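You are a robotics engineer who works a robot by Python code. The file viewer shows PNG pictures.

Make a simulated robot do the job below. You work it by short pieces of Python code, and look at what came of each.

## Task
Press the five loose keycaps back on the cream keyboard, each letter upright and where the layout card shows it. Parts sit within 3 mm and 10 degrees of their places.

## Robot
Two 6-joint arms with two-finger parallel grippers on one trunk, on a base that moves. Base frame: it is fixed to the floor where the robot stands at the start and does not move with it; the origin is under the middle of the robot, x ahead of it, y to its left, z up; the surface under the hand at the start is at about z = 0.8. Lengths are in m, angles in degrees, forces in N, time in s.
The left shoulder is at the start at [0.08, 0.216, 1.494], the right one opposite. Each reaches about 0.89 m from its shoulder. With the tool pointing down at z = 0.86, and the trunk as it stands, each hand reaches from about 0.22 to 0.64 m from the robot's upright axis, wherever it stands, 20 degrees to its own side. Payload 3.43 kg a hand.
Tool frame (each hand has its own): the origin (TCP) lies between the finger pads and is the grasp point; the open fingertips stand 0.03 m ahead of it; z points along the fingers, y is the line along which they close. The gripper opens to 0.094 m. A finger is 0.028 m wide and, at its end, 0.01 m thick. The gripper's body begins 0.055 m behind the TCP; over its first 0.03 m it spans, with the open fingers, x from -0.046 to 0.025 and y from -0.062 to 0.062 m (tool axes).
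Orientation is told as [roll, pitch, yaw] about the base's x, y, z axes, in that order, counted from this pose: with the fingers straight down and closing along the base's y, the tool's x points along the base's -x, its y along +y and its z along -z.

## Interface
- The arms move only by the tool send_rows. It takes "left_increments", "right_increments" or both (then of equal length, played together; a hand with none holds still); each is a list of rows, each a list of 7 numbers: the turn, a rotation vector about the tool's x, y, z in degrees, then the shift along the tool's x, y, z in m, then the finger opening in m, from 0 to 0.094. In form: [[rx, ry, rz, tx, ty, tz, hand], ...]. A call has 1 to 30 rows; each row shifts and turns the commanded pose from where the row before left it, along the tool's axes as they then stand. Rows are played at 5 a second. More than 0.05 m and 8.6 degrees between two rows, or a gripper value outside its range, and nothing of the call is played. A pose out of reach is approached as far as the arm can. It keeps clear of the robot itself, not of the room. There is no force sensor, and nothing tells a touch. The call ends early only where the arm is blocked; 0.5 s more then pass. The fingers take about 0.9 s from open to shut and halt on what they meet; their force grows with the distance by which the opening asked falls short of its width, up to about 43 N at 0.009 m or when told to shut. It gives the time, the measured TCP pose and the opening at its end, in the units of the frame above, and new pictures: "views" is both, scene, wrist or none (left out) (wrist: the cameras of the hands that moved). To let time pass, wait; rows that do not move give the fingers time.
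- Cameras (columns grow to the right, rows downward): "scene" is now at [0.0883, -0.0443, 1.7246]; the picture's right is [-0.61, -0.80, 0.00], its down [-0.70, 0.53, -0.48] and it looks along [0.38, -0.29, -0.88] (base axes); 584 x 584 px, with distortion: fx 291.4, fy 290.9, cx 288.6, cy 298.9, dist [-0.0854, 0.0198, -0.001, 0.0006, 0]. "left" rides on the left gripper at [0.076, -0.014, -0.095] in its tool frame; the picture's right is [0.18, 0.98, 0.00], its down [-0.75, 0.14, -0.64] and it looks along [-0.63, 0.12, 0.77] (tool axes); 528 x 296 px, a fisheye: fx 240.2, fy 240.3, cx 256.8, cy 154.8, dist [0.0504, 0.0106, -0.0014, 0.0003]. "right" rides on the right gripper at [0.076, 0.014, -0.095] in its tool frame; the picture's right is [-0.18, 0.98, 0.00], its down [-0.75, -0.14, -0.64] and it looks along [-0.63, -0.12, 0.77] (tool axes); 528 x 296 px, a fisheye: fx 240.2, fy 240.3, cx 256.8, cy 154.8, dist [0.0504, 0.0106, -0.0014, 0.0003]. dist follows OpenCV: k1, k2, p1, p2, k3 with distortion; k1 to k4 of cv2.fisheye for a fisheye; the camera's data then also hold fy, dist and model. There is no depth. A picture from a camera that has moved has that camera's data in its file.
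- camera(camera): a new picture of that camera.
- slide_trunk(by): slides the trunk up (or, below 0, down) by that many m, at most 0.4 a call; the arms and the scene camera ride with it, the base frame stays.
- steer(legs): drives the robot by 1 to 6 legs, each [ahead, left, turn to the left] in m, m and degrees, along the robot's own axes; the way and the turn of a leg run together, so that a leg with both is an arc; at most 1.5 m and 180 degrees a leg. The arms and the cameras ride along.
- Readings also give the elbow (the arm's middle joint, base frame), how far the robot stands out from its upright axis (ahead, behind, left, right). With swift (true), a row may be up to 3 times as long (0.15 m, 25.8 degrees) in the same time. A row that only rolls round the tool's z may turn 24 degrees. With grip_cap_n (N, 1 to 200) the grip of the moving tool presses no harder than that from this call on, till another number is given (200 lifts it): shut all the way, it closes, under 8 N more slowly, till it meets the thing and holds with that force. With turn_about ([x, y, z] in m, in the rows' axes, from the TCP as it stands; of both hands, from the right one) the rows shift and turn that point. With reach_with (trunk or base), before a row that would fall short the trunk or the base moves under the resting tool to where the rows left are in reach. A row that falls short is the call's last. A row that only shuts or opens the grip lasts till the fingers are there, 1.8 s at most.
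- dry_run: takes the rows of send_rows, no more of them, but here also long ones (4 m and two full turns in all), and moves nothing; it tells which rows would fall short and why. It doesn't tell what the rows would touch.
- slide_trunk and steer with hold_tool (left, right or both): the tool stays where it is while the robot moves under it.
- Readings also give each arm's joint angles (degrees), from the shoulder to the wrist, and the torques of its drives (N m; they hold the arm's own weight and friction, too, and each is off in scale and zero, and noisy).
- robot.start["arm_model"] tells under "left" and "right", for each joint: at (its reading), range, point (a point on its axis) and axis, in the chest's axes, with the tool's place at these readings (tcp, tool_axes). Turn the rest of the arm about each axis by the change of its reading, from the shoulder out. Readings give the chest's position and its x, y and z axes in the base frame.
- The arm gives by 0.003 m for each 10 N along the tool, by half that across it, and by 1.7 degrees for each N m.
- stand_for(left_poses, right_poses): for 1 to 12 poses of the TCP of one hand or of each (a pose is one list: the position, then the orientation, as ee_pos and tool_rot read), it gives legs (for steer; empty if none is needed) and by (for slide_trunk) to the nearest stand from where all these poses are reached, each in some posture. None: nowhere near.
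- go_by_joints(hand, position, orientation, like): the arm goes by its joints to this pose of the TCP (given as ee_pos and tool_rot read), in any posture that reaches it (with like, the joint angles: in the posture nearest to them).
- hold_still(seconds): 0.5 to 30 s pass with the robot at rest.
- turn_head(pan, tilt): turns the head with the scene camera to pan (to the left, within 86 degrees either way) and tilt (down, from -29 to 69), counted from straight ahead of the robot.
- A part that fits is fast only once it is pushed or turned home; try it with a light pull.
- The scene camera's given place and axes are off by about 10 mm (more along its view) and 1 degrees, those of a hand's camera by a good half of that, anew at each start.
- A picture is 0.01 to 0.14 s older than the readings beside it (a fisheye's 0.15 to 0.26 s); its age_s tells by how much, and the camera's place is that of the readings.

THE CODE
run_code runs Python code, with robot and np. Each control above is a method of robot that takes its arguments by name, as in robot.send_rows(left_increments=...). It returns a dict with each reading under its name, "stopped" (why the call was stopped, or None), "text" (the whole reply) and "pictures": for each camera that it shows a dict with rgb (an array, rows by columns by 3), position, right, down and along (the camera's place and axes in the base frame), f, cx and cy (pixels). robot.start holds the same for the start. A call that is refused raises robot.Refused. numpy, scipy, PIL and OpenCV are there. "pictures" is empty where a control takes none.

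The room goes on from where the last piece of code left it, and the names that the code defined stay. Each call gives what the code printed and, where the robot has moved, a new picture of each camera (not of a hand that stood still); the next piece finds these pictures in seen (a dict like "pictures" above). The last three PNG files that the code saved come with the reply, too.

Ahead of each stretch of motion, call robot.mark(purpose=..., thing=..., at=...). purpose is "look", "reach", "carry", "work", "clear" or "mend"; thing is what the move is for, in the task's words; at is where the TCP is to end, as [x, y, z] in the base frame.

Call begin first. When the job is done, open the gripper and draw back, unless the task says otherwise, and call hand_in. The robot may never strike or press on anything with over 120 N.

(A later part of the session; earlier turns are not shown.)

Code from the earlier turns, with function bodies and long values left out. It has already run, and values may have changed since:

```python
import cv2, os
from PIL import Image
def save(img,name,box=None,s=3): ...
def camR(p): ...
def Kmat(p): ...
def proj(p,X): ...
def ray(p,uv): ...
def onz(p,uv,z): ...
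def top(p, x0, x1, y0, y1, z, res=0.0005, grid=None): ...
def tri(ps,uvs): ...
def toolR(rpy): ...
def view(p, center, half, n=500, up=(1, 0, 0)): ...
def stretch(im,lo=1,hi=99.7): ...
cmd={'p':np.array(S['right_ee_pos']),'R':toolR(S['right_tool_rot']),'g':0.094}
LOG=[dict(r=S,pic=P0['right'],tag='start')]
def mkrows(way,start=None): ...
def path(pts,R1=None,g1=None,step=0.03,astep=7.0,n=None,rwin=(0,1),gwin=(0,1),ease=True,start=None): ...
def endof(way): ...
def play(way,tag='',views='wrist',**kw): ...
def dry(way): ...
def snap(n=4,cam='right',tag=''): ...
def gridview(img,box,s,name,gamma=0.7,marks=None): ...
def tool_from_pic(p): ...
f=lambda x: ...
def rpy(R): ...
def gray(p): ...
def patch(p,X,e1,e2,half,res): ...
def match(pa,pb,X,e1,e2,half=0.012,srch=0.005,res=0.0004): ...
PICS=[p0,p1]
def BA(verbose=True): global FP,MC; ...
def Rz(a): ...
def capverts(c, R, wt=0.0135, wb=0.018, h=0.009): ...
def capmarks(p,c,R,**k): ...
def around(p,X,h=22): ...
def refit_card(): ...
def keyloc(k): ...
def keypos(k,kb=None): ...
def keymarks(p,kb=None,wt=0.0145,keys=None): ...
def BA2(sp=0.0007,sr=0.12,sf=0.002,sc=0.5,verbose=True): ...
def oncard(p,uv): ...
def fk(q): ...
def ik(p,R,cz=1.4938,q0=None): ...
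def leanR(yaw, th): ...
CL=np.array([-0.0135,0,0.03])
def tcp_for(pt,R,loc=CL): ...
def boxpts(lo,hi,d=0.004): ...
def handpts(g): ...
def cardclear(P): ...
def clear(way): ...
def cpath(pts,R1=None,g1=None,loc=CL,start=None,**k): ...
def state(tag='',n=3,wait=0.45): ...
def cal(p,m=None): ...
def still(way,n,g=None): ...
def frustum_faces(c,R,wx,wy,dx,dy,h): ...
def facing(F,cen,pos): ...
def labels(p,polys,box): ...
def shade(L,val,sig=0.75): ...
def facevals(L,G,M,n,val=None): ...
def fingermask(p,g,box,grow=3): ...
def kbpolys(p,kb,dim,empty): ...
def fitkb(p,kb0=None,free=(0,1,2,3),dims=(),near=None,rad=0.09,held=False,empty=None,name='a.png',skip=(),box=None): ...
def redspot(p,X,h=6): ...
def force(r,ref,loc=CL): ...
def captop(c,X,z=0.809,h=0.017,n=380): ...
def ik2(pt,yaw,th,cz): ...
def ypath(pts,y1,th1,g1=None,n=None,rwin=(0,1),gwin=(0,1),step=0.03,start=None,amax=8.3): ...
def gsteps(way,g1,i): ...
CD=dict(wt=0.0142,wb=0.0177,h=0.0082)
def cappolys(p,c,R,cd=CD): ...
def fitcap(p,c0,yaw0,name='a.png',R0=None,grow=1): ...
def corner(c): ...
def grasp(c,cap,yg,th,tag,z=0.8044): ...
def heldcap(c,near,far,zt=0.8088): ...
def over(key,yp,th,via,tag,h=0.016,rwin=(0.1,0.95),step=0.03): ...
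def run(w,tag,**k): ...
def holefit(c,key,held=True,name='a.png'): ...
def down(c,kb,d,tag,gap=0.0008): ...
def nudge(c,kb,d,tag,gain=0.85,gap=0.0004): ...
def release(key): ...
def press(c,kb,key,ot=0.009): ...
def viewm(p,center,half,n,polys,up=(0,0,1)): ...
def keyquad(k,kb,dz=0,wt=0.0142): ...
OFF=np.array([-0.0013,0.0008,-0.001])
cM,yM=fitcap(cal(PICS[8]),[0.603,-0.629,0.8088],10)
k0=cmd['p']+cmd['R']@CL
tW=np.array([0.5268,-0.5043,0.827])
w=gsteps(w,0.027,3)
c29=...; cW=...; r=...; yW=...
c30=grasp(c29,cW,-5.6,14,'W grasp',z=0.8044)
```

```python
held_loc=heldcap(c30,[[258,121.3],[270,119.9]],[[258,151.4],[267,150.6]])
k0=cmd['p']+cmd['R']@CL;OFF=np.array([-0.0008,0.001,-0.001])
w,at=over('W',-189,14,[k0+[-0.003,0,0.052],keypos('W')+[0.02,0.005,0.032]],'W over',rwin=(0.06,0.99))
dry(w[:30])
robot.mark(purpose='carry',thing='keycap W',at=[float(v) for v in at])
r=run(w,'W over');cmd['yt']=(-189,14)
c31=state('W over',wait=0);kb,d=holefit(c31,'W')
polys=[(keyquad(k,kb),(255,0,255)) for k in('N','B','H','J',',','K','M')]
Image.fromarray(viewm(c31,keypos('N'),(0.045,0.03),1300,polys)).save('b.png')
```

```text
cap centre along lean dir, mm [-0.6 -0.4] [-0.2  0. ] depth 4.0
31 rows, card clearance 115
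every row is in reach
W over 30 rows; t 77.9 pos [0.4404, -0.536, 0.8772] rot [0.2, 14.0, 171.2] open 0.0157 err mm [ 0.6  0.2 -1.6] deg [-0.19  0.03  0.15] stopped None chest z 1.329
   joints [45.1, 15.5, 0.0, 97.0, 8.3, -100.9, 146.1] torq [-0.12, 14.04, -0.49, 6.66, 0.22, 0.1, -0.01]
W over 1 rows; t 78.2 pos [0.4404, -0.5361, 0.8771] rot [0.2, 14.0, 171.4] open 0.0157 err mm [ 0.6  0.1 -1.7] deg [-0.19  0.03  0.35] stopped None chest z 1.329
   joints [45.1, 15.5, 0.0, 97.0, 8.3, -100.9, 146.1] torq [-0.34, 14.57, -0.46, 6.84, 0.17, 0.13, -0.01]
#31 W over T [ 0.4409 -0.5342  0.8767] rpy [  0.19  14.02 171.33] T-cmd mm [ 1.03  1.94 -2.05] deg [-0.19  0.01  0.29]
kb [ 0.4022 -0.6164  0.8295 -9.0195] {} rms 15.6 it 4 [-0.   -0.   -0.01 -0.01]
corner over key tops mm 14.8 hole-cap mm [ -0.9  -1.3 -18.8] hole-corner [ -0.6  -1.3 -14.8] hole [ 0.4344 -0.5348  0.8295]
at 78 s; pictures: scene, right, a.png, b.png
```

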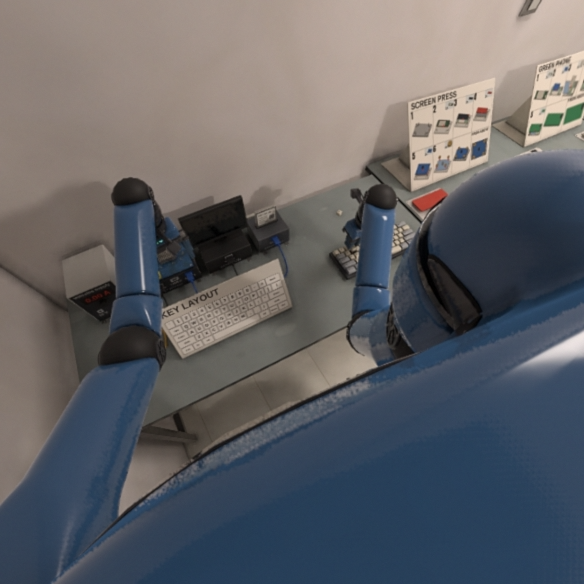

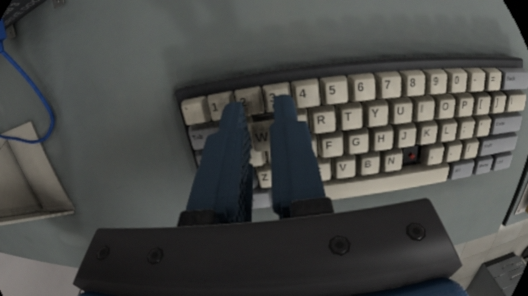

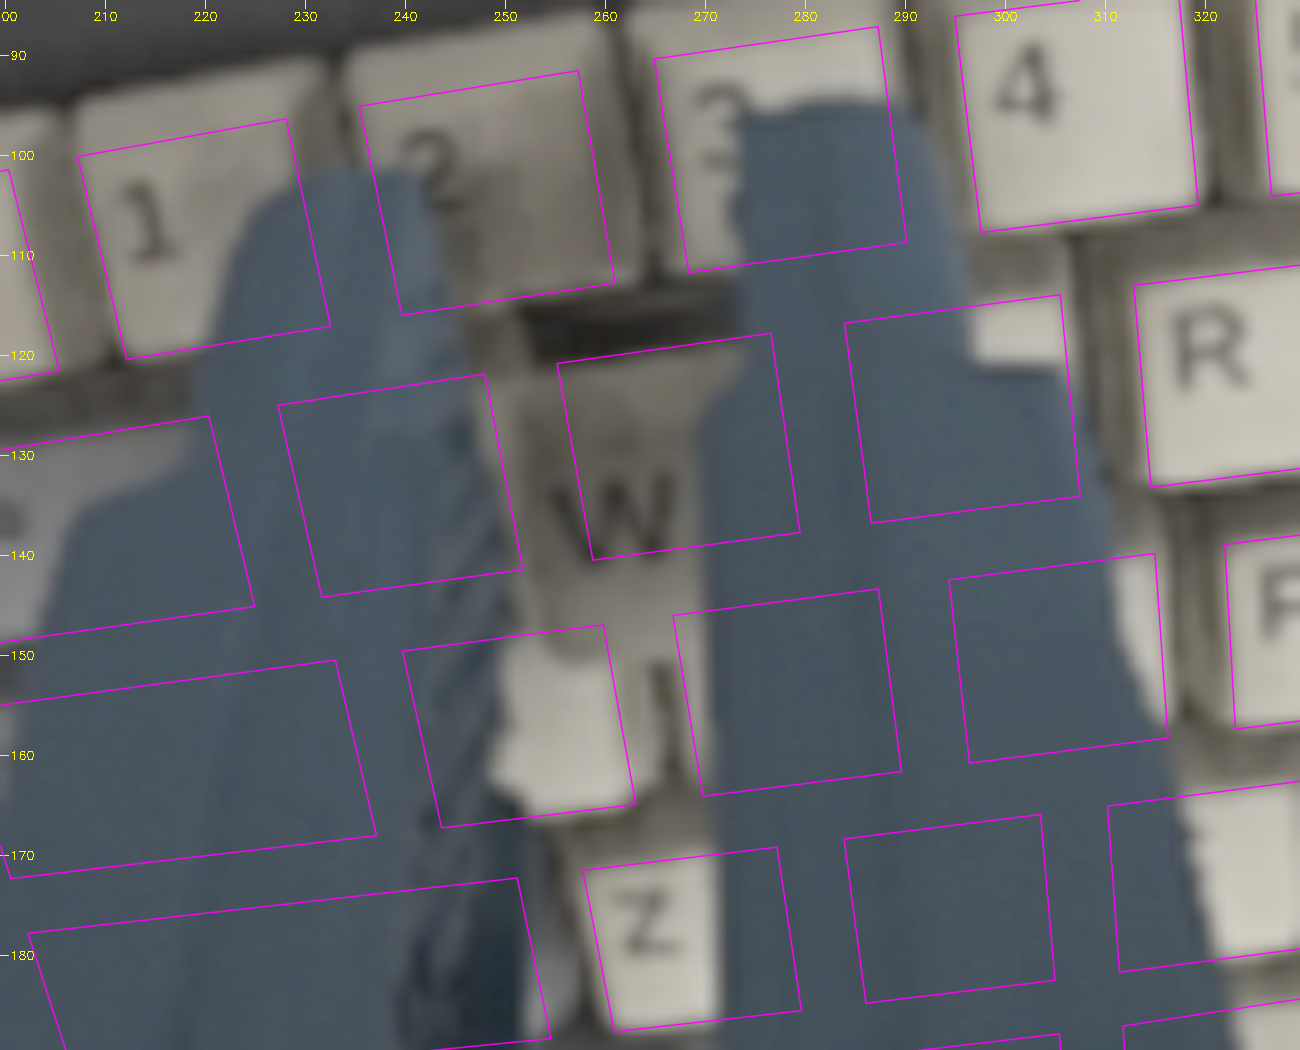

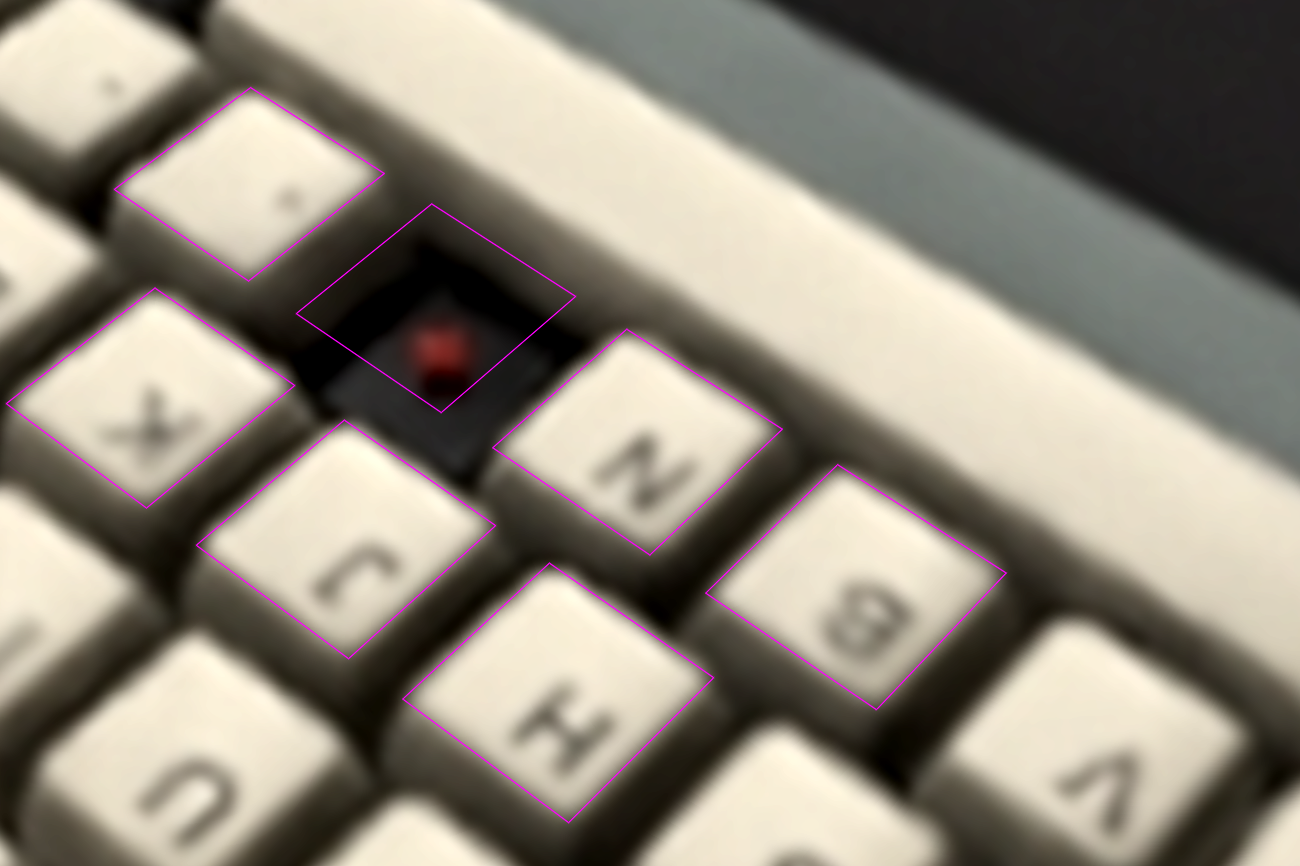

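```python
c32=down(c31,kb,d*[0.5,0.85,1],'W down',gap=0.0004);kb,d=holefit(c32,'W')
```

```text
W down 7 rows; t 79.9 pos [0.4393, -0.5363, 0.8624] rot [0.2, 14.1, 171.4] open 0.0157 err mm [-0.1  1.  -1.9] deg [-0.21 -0.07  0.35] stopped None chest z 1.329
   joints [45.3, 15.1, 0.0, 94.9, 8.3, -98.4, 145.5] torq [-0.52, 14.56, -0.44, 6.68, 0.14, 0.23, 0.03]
#32 W down T [ 0.4395 -0.5356  0.862 ] rpy [1.6000e-01 1.4070e+01 1.7136e+02] T-cmd mm [ 0.13  1.62 -2.3 ] deg [-0.16 -0.04  0.32]
kb [ 0.4016 -0.6158  0.8291 -9.0623] {} rms 15.6 it 2 [ 0.01  0.   -0.01  0.  ]
corner over key tops mm 0.6 hole-cap mm [-0.1  0.8 -4.6] hole-corner [ 0.2  0.7 -0.6] hole [ 0.4339 -0.5341  0.8291]
at 80 s; pictures: scene, right, a.png
```

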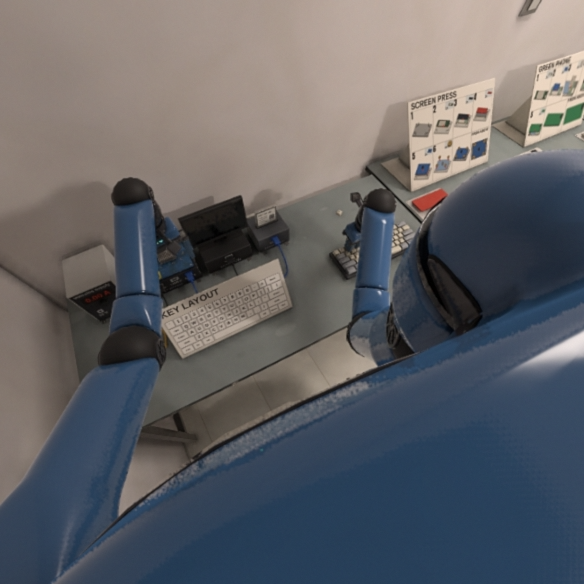

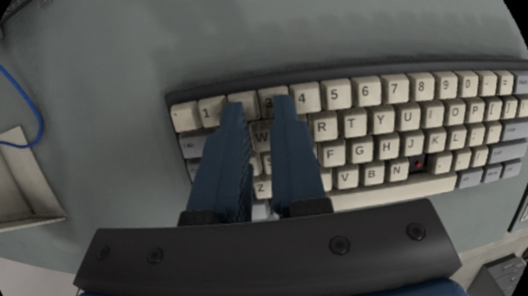

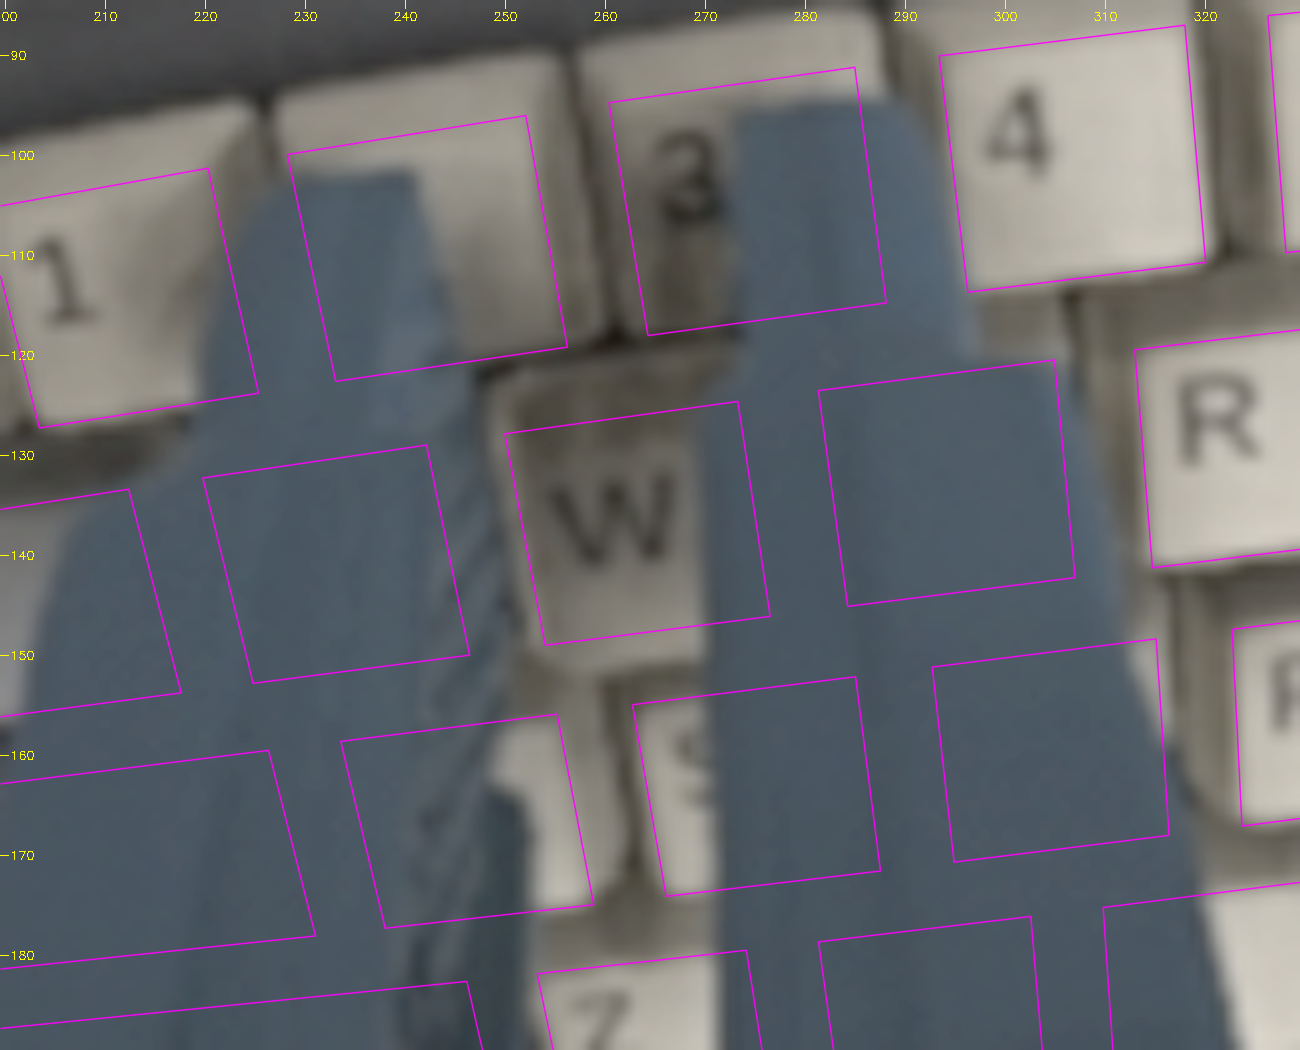

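```python
c33=release('W');kb,d=holefit(c33,'W',False,'b.png')
for z in(0,0.001,0.002,0.003): fitcap(c33,keypos('W',kb)+[0,0,z],-9,None)
```

```text
W release 6 rows; t 81.4 pos [0.4398, -0.5367, 0.873] rot [0.2, 14.1, 171.4] open 0.0217 err mm [ 0.4  0.6 -2.3] deg [-0.21 -0.07  0.35] stopped None chest z 1.329
   joints [45.3, 15.4, 0.0, 96.5, 8.3, -100.3, 145.8] torq [-0.32, 14.73, -0.43, 6.68, 0.2, 0.12, 0.0]
#33 W release T [ 0.4401 -0.5356  0.8735] rpy [  0.19  14.07 171.33] T-cmd mm [ 0.75  1.69 -1.86] deg [-0.19 -0.04  0.29]
kb [ 0.4025 -0.616   0.8295 -9.0265] {} rms 15.2 it 4 [ 0.01  0.    0.01 -0.  ]
corner over key tops mm 11.5 hole-cap mm [  0.2   0.5 -15.6] hole-corner [  0.4   0.5 -11.5] hole [ 0.4348 -0.5343  0.8295]
cap [ 0.4345 -0.5343  0.8295] yaw -8.7 it 6 rms 14.4
cap [ 0.4348 -0.5345  0.8305] yaw -8.8 it 5 rms 14.7
cap [ 0.4351 -0.5346  0.8315] yaw -9.0 it 7 rms 15.1
cap [ 0.4355 -0.5348  0.8325] yaw -9.1 it 10 rms 15.3
at 81 s; pictures: scene, right, b.png
```

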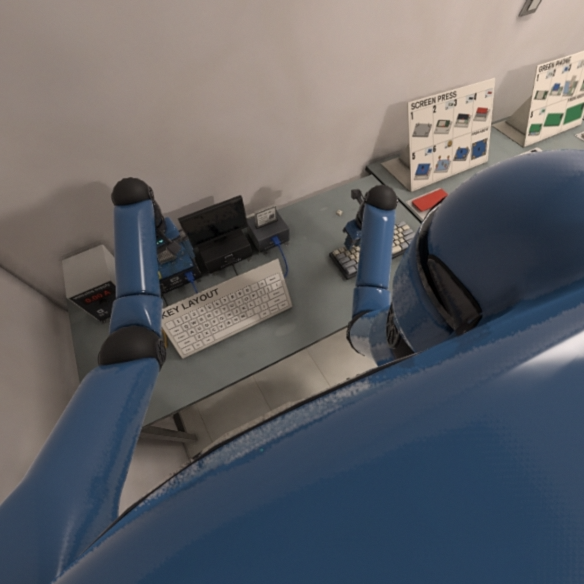

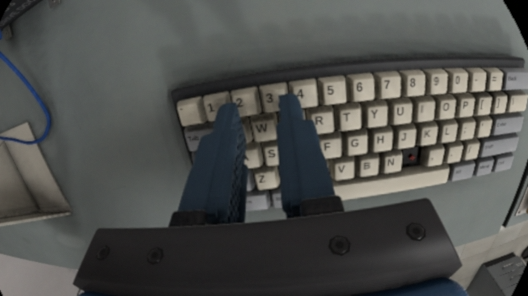

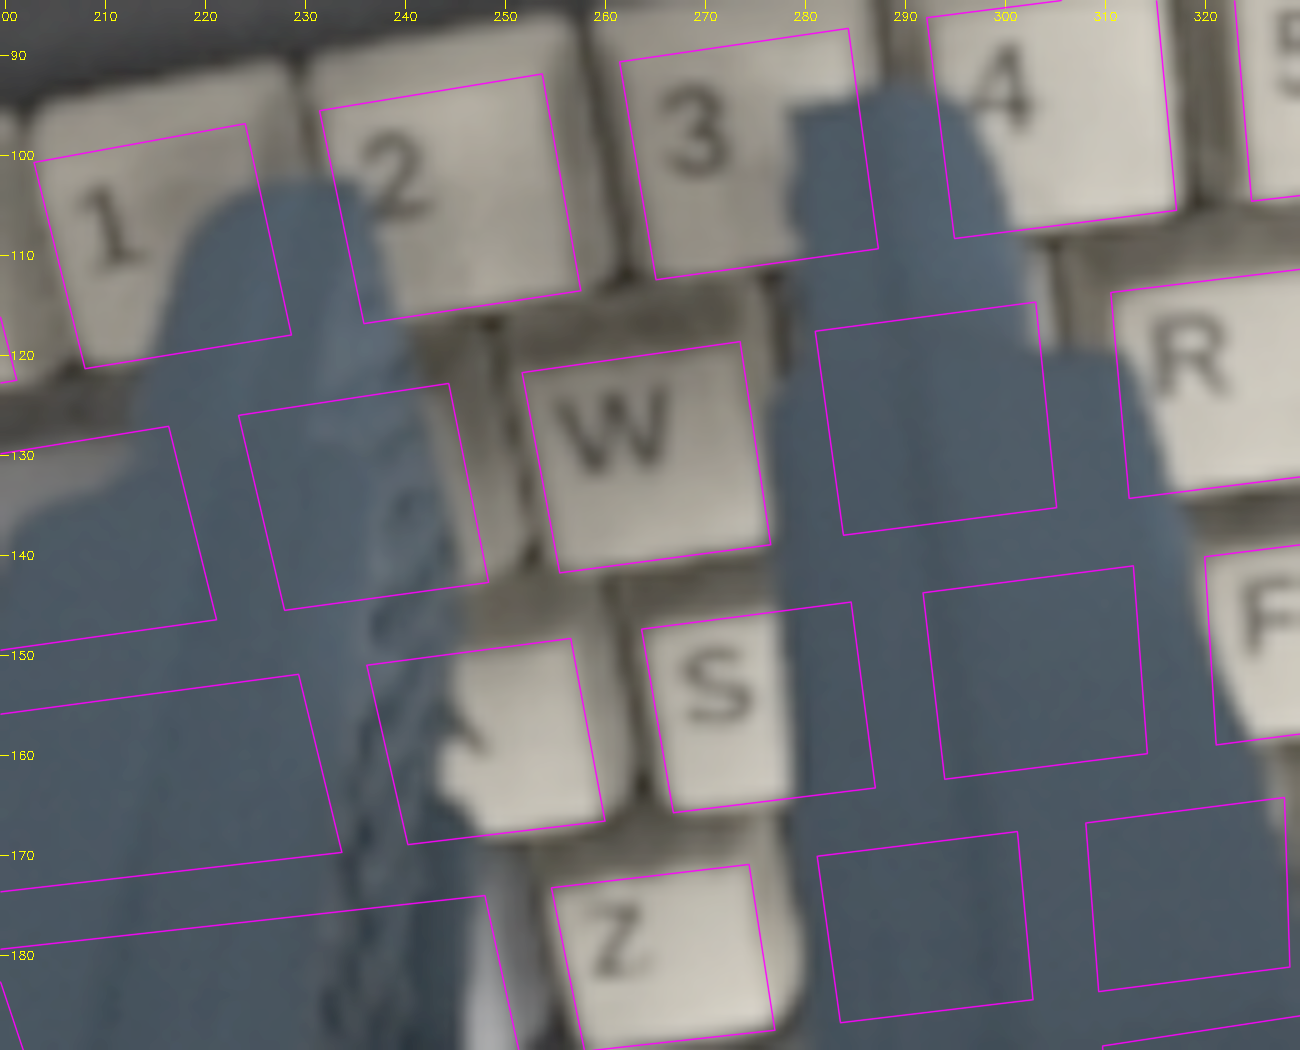

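```python
kb33=kb.copy();pose33=dict(cmd)
c34=press(c33,kb,'W',ot=0.012)
EMPTY=set('M')
robot.mark(purpose='clear',thing='keycap W',at=[float(v) for v in pose33['p']])
w=cpath([pose33['p']+pose33['R']@CL],n=3);w=still(gsteps(w,0.027,2),3)
play(w,'W up');c35=state('W up',wait=0);kb35,_=holefit(c35,'W',False,'a.png')
def relshift(pa,ka,pb,kb_,key,half=0.0045,offs=(0.0025,0.001)):
    o=np.array([*offs,0]);res=0.0001
    def pt(p,k,h): R=Rz(k[3]);A=patch(p,keypos(key,k)+R@o,R[:,1],R[:,0],h,res);return A-cv2.GaussianBlur(A,(0,0),15)
    A=pt(pa,ka,half);B=pt(pb,kb_,half+0.002);c=cv2.matchTemplate(B,A,cv2.TM_CCOEFF_NORMED);i,j=np.unravel_index(c.argmax(),c.shape)
    return round((i-20)*.1,2),round((j-20)*.1,2),round(float(c.max()),2)
for k in 'WS3ZR4': print(k,relshift(c33,kb33,c35,kb35,k))
```

```text
W press 9 rows; t 84.6 pos [0.4408, -0.5359, 0.8614] rot [0.6, 14.3, 171.6] open 0.0 err mm [0.4 1.  9.6] deg [-0.62 -0.21  0.45] stopped None chest z 1.3282
   joints [45.1, 15.2, 0.0, 94.2, 8.1, -97.6, 145.5] torq [-0.3, 4.86, -0.48, 0.39, -0.26, -0.33, 0.01]
force [  0.8  -0.7 -19.5]
#34 W press T [ 0.4407 -0.5353  0.8618] rpy [  0.6   14.29 171.53] T-cmd mm [ 0.28  1.53 10.04] deg [-0.62 -0.2   0.38]
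kb [ 0.4016 -0.616   0.8296 -9.0066] {} rms 15.4 it 2 [ 0.01 -0.    0.01  0.  ]
corner over key tops mm -0.2 hole-cap mm [-1.4  0.5 -3.8] hole-corner [-1.1  0.5  0.2] hole [ 0.4339 -0.5344  0.8296]
W up 6 rows; t 85.9 pos [0.4389, -0.537, 0.8739] rot [0.3, 14.1, 171.3] open 0.0268 err mm [-0.5  0.3 -1.4] deg [-0.3  -0.05  0.23] stopped None chest z 1.3288
   joints [45.3, 15.4, 0.0, 96.5, 8.2, -100.2, 145.7] torq [-0.36, 14.12, -0.49, 7.07, 0.19, 0.09, 0.03]
#35 W up T [ 0.44   -0.536   0.8733] rpy [  0.28  14.05 171.29] T-cmd mm [ 0.65  1.31 -2.  ] deg [-0.28 -0.01  0.22]
kb [ 0.4019 -0.6158  0.8294 -9.0964] {} rms 15.8 it 4 [ 0.    0.01  0.01 -0.01]
corner over key tops mm 11.5 hole-cap mm [ -0.3   1.1 -15.5] hole-corner [ -0.    1.1 -11.5] hole [ 0.4342 -0.5341  0.8294]
W (np.float64(0.1), np.float64(0.0), 0.89)
S (np.float64(-0.1), np.float64(-0.1), 0.55)
3 (np.float64(0.0), np.float64(0.1), 0.75)
Z (np.float64(0.1), np.float64(0.1), 0.76)
R (np.float64(0.1), np.float64(0.3), 0.43)
4 (np.float64(0.1), np.float64(0.0), 0.54)
at 86 s; pictures: scene, right, a.png
```

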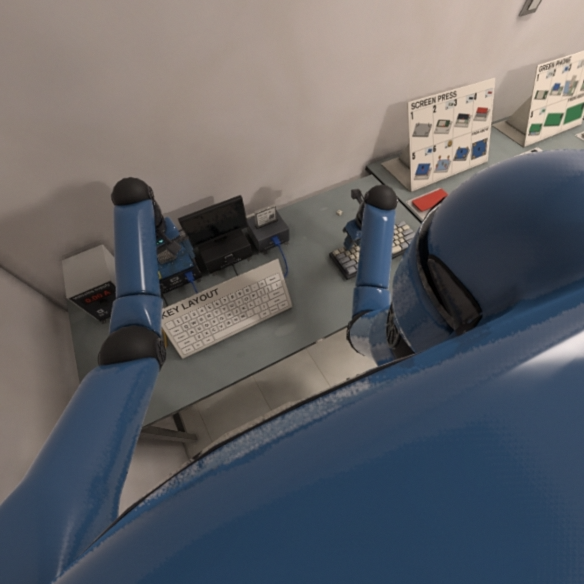

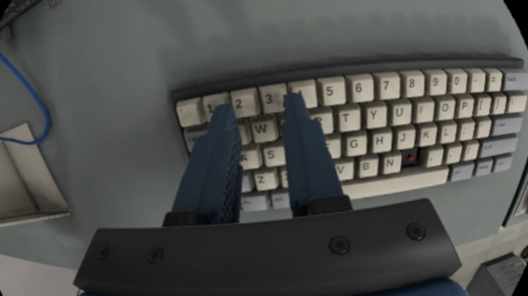

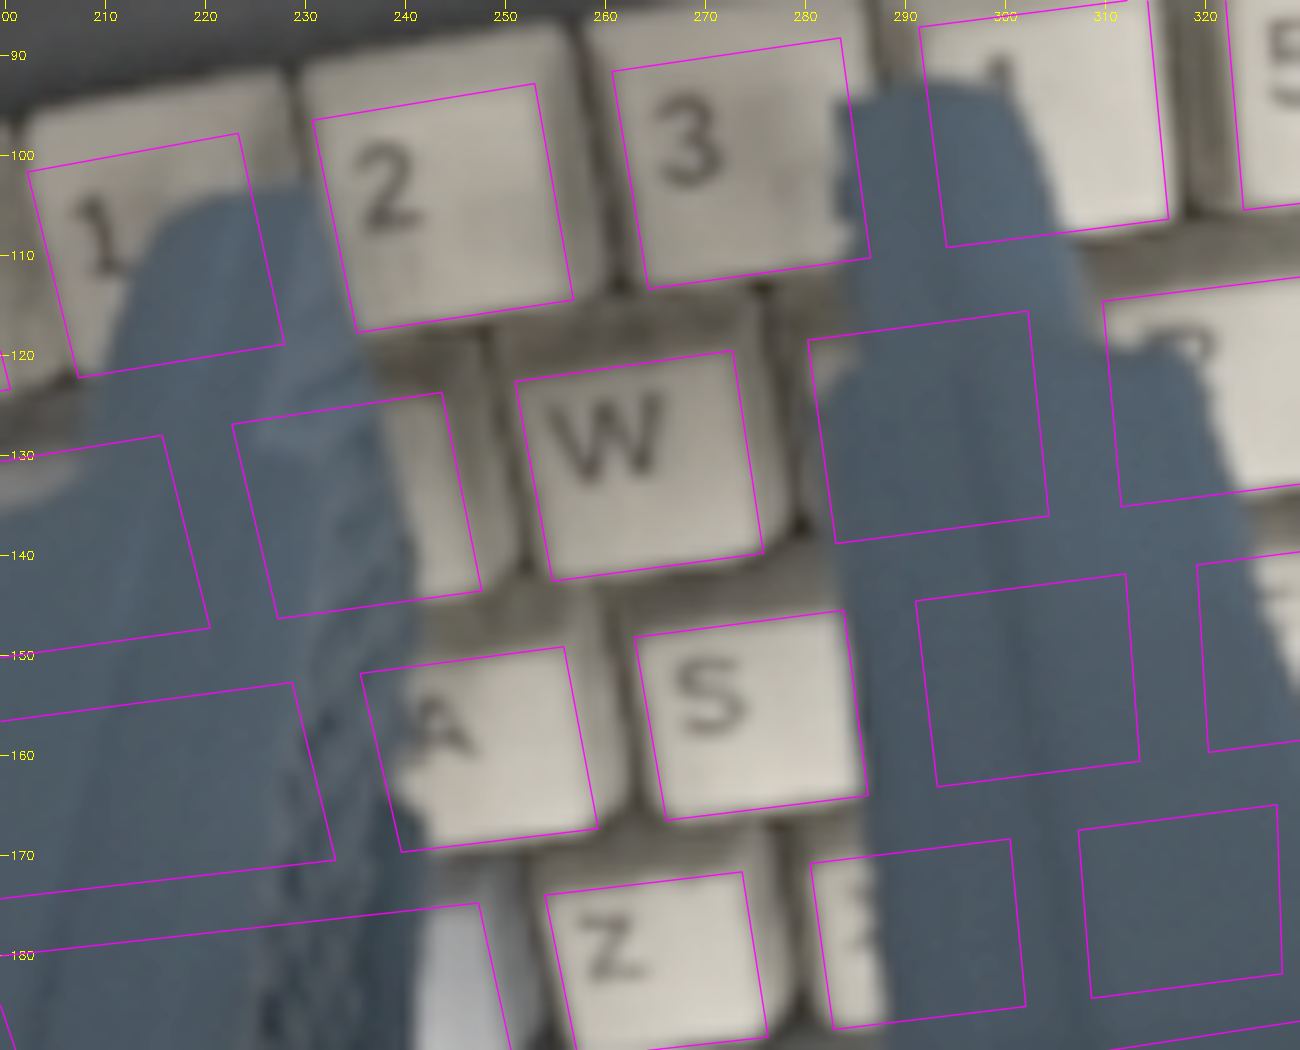

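```python
def kbfor(i,near,empty,skip=''):
    c=cal(PICS[i]);k,_=fitkb(c,near=near,rad=0.07,empty=set(empty),skip=skip,name=None,held=PICS[i]['g']>0.012 and PICS[i]['g']<0.017);return c,k
def keytop(c,k,key,h=0.012,n=380):
    R=Rz(k[3]);a=np.linspace(h,-h,n);A,B=np.meshgrid(a,a)
    uv=proj(c,keypos(key,k)+B[...,None]*R[:,0]+A[...,None]*R[:,1]).astype(np.float32)
    im=stretch(cv2.remap(c['rgb'],uv[...,0],uv[...,1],cv2.INTER_CUBIC)).copy();m=int((h-0.0071)/(2*h)*n);cv2.rectangle(im,(m,m),(n-1-m,n-1-m),(255,0,255),1);return im
pre={'Z':kbfor(11,'Z','NMWE','Z'),'E':kbfor(19,'E','NMW','E'),'N':kbfor(27,'N','MW','N'),'W':(c33,kb33)}
post={'Z':kbfor(35,'Z','M'),'E':kbfor(28,'E','MW'),'N':kbfor(35,'N','M'),'W':(c35,kb35)}
for k in 'ZENW': print(k,relshift(*pre[k],*post[k],k,offs=(0.0025,0.002)))
print('X',relshift(*pre['Z'],*post['E'],'X'),'D',relshift(*pre['E'],*post['E'],'D'),'J',relshift(*pre['N'],*post['N'],'J'))
Image.fromarray(np.vstack([np.hstack([keytop(*D[k],k) for k in 'ZENW']) for D in(pre,post)])).save('a.png')
```

```text
kb [ 0.4018 -0.6152  0.8295 -9.13  ] {} rms 14.2 it 6 [ 0.05  0.01 -0.06  0.04]
kb [ 0.4021 -0.6148  0.8289 -9.0825] {} rms 13.0 it 6 [ 0.01  0.01  0.04 -0.  ]
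kb [ 0.4004 -0.6167  0.8298 -8.9665] {} rms 21.3 it 6 [-0.02  0.    0.02  0.  ]
kb [ 0.4018 -0.6157  0.8294 -9.0785] {} rms 16.4 it 5 [ 0.01  0.01  0.01 -0.  ]
kb [ 0.4009 -0.6164  0.8286 -9.127 ] {} rms 13.1 it 4 [-0.    0.   -0.01 -0.01]
kb [ 0.4019 -0.6156  0.8295 -9.1218] {} rms 18.1 it 3 [ 0.   -0.01 -0.01 -0.  ]
Z (np.float64(-0.2), np.float64(-0.1), 0.76)
E (np.float64(0.8), np.float64(0.0), 0.83)
N (np.float64(-0.6), np.float64(-0.5), 0.86)
W (np.float64(0.1), np.float64(0.0), 0.87)
X (np.float64(1.1), np.float64(0.3), 0.67) D (np.float64(0.7), np.float64(0.1), 0.63) J (np.float64(-0.8), np.float64(-0.2), 0.84)
at 86 s; pictures: a.png
```

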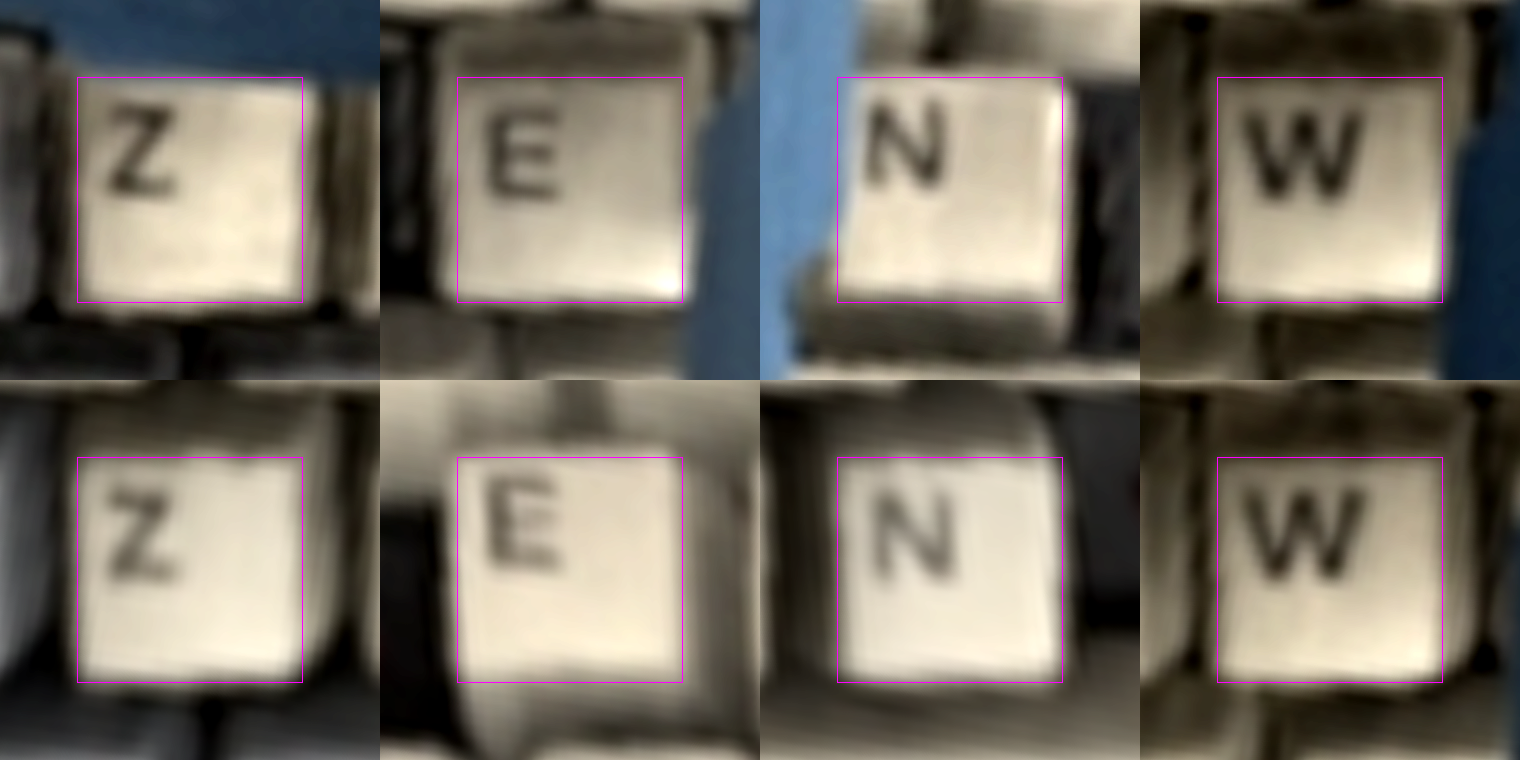

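```python
k0=cmd['p']+cmd['R']@CL;OFF=np.array([-0.0003,0.001,-0.0015])
tM=np.array([cM[0]-0.001,cM[1],0.825])
w=still(ypath([k0+[0.02,-0.01,0.018],tM+[-0.02,0.01,0.025],tM-OFF],-169.5,36,rwin=(0,0.9),step=0.03),3)
dry(w)
robot.mark(purpose='reach',thing='keycap M',at=[float(v) for v in tcp_for([*tM[:2],0.805],leanR(-169.5,36))])
r=run(w,'M pre');cmd['yt']=(-169.5,36)
c36=state('M pre',wait=0);print('corner',corner(c36).round(4))
cM,yM=fitcap(c36,cM,10.5)
save(c36['rgb'],'b.png',None,3)
```

```text
every row is in reach
M pre 12 rows; t 88.4 pos [0.5937, -0.632, 0.8583] rot [0.2, 36.0, -169.1] open 0.0268 err mm [ 0.9 -0.7 -0.4] deg [-0.16 -0.03  0.28] stopped None chest z 1.3288
   joints [47.9, 43.3, 0.0, 41.6, 32.7, -67.7, 113.3] torq [-0.3, 21.34, -0.44, 7.32, 0.54, 0.18, 0.06]
#36 M pre T [ 0.5939 -0.6306  0.8584] rpy [   0.26   35.99 -169.14] T-cmd mm [ 1.06  0.76 -0.35] deg [-0.2  -0.03  0.21]
corner [ 0.6005 -0.6294  0.8261]
cap [ 0.6007 -0.6307  0.8088] yaw 9.4 it 13 rms 11.8
at 88 s; pictures: scene, right, a.png, b.png
```

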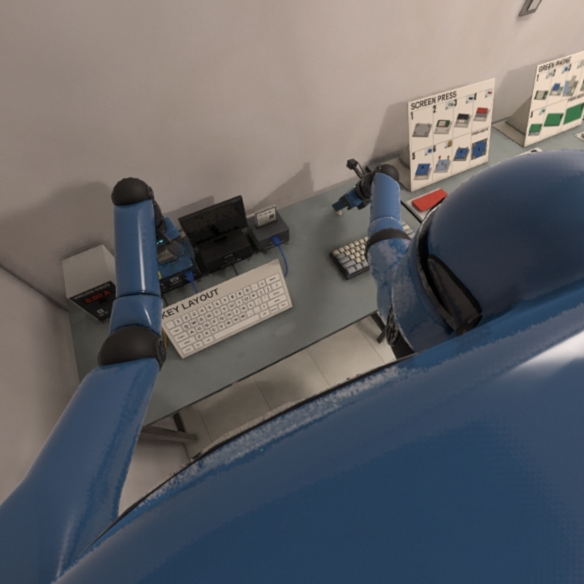

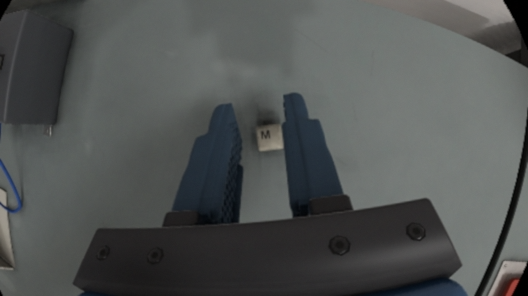

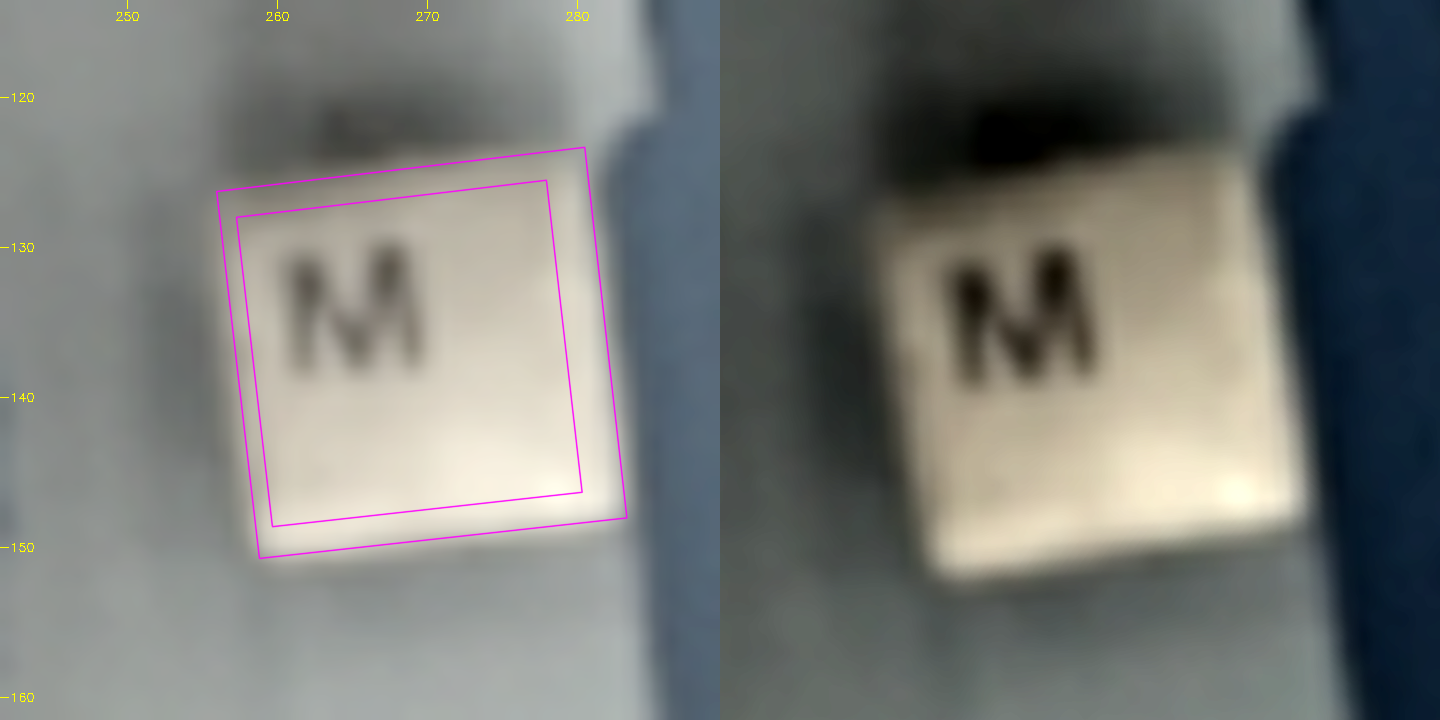

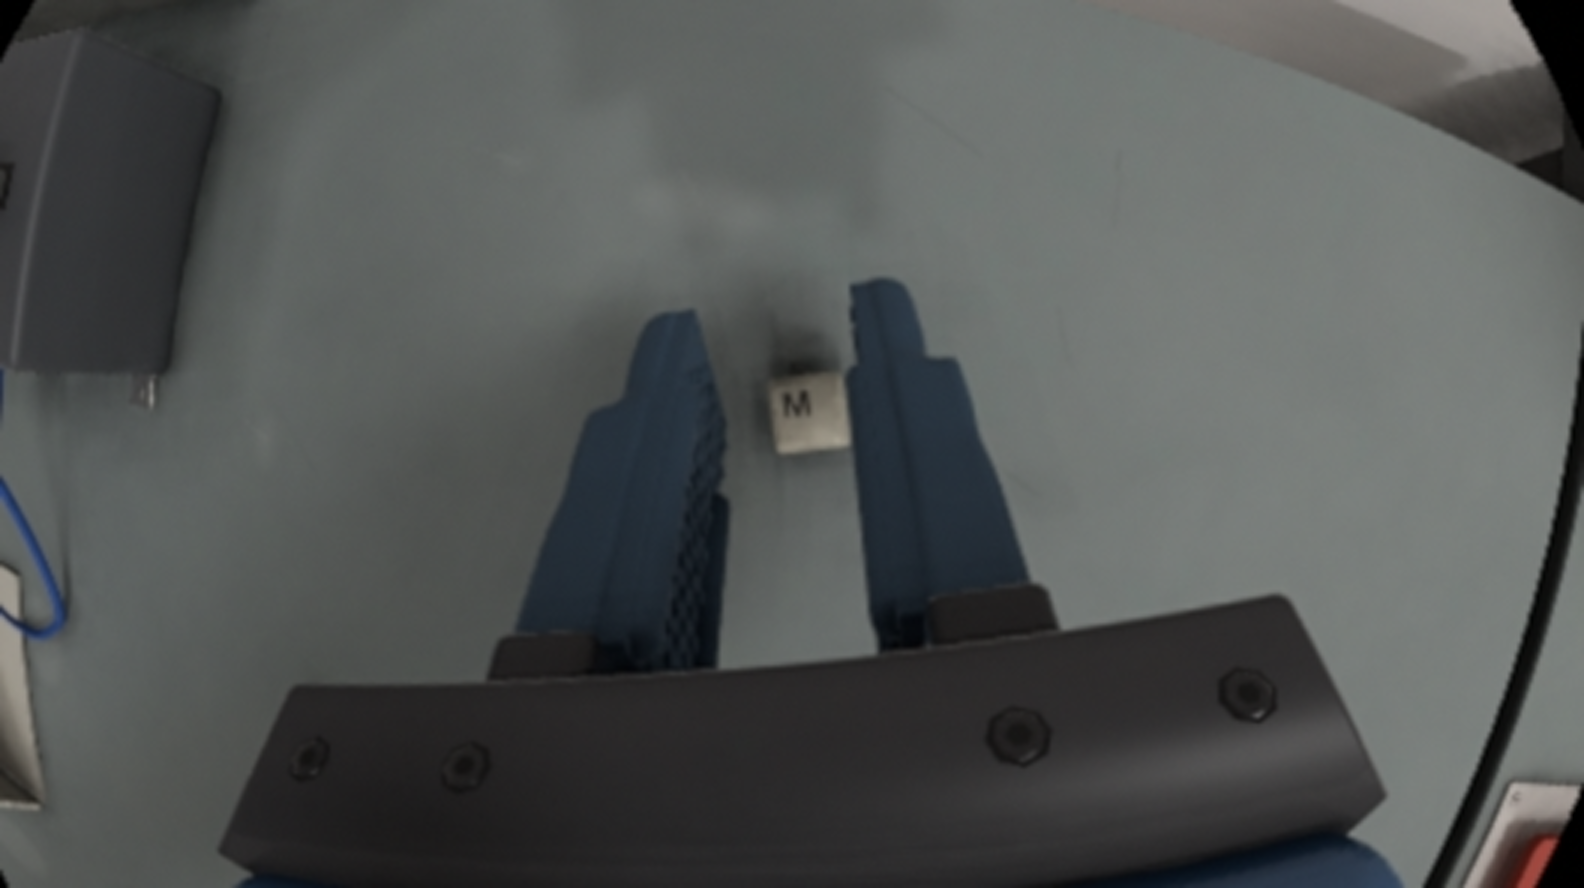

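```python
c37=grasp(c36,cM,-170.7,36,'M grasp',z=0.8046)
gridview(stretch(c37['rgb'],0.5,99.9),(235,105,290,165),16,'a.png',0.7,capmarks(c37,cM,Rz(yM),**CD))
```

```text
delta mm [ -1.   -1.4 -21.5]
M grasp 8 rows; t 91.5 pos [0.5924, -0.6322, 0.8347] rot [0.2, 35.9, -170.5] open 0.0163 err mm [ 0.6  0.4 -2.5] deg [-0.18  0.07  0.08] stopped None chest z 1.3288
   joints [47.9, 44.9, 0.0, 34.3, 33.8, -62.4, 111.1] torq [-0.25, 21.85, -0.49, 6.92, 0.6, 0.17, 0.01]
#37 M grasp T [ 0.5925 -0.6304  0.8352] rpy [ 1.5000e-01  3.5870e+01 -1.7053e+02] T-cmd mm [ 0.67  2.25 -1.97] deg [-0.14  0.11  0.08]
corner [ 0.5991 -0.6294  0.803 ]
at 92 s; pictures: scene, right, a.png
```

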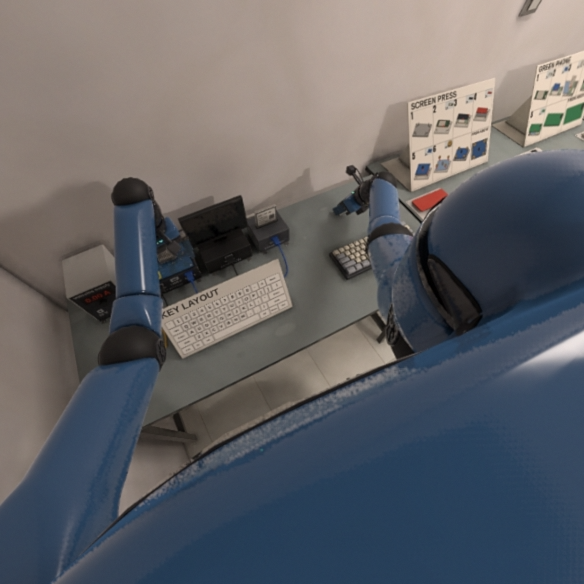

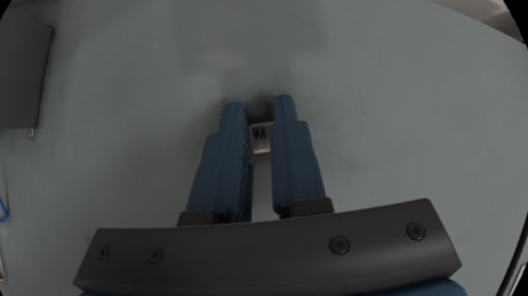

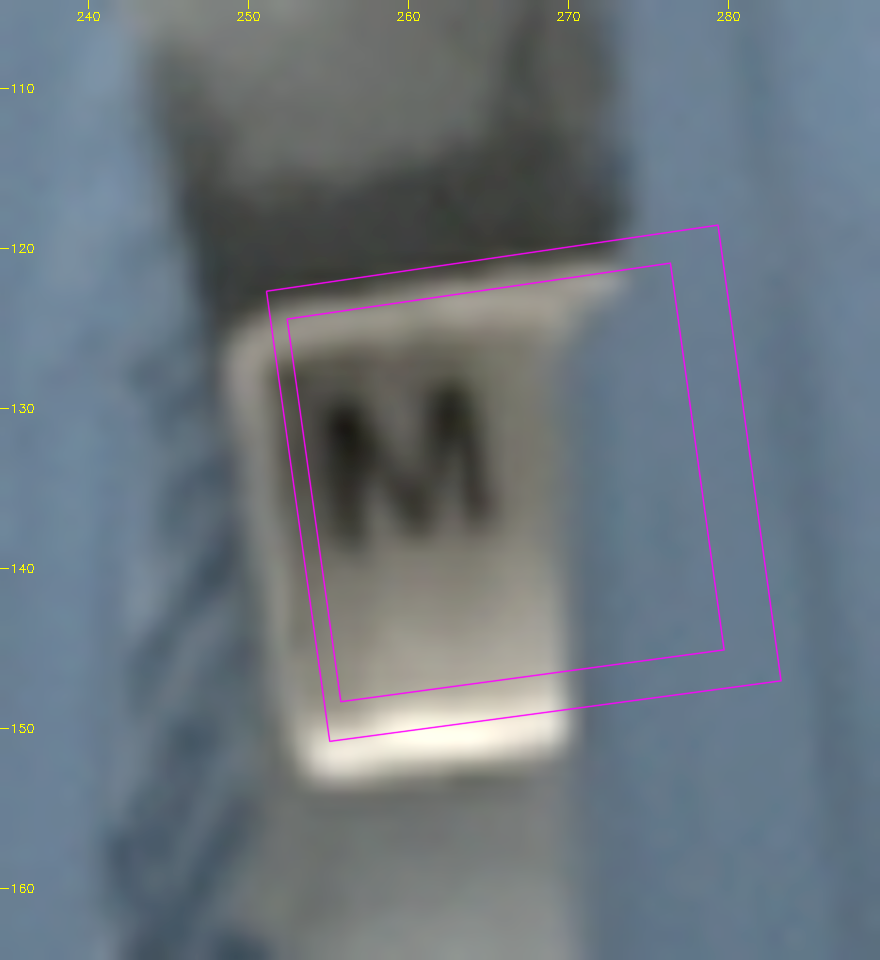

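```python
y=np.radians(cmd['yt'][0]);u=np.array([np.cos(y),np.sin(y),0]);k=corner(c37)
a=(onz(c37,[[252,123.4],[268,120.9]],0.8006)-k)@u;b=(onz(c37,[[255,153.5],[268,152.1]],0.8006)-k)@u;print(a*1e3,b*1e3)
held_loc=c37['Rt'].T@(k+np.r_[a,b].mean()*u+[0,0,0.8088-k[2]]-c37['T'])
k0=cmd['p']+cmd['R']@CL;OFF=np.array([0.0,0.0012,-0.0015])
w,at=over('M',-189,36,[k0+[-0.015,0,0.055],keypos('M')+[0.03,0,0.035]],'M over',rwin=(0.15,0.9),step=0.032)
w=still(w,1);dry(w[:30])
robot.mark(purpose='carry',thing='keycap M',at=[float(v) for v in at])
r=run(w,'M over');cmd['yt']=(-189,36)
c38=state('M over',wait=0);kb,d=holefit(c38,'M')
```

```text
[-9.72976211 -9.83820306] [9.10349717 9.285576  ]
13 rows, card clearance 302
every row is in reach
M over 14 rows; t 94.7 pos [0.3709, -0.6364, 0.8777] rot [0.0, 36.0, 171.4] open 0.0163 err mm [-1.   0.2 -1.4] deg [0.  0.  0.4] stopped None chest z 1.3288
   joints [66.9, 14.1, 0.0, 93.1, 30.1, -86.8, 125.5] torq [-0.47, 14.67, -0.46, 6.9, 0.58, 0.38, -0.03]
#38 M over T [ 0.3714 -0.6352  0.8776] rpy [-6.000e-02  3.599e+01  1.714e+02] T-cmd mm [-0.5   1.42 -1.51] deg [0.05 0.   0.43]
kb [ 0.4012 -0.6159  0.8287 -9.186 ] {} rms 14.6 it 4 [-0.    0.    0.01 -0.01]
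corner over key tops mm 16.7 hole-cap mm [  0.3  -0.1 -22.5] hole-corner [  0.6  -0.2 -16.7] hole [ 0.3786 -0.6364  0.8287]
at 95 s; pictures: scene, right, a.png
```

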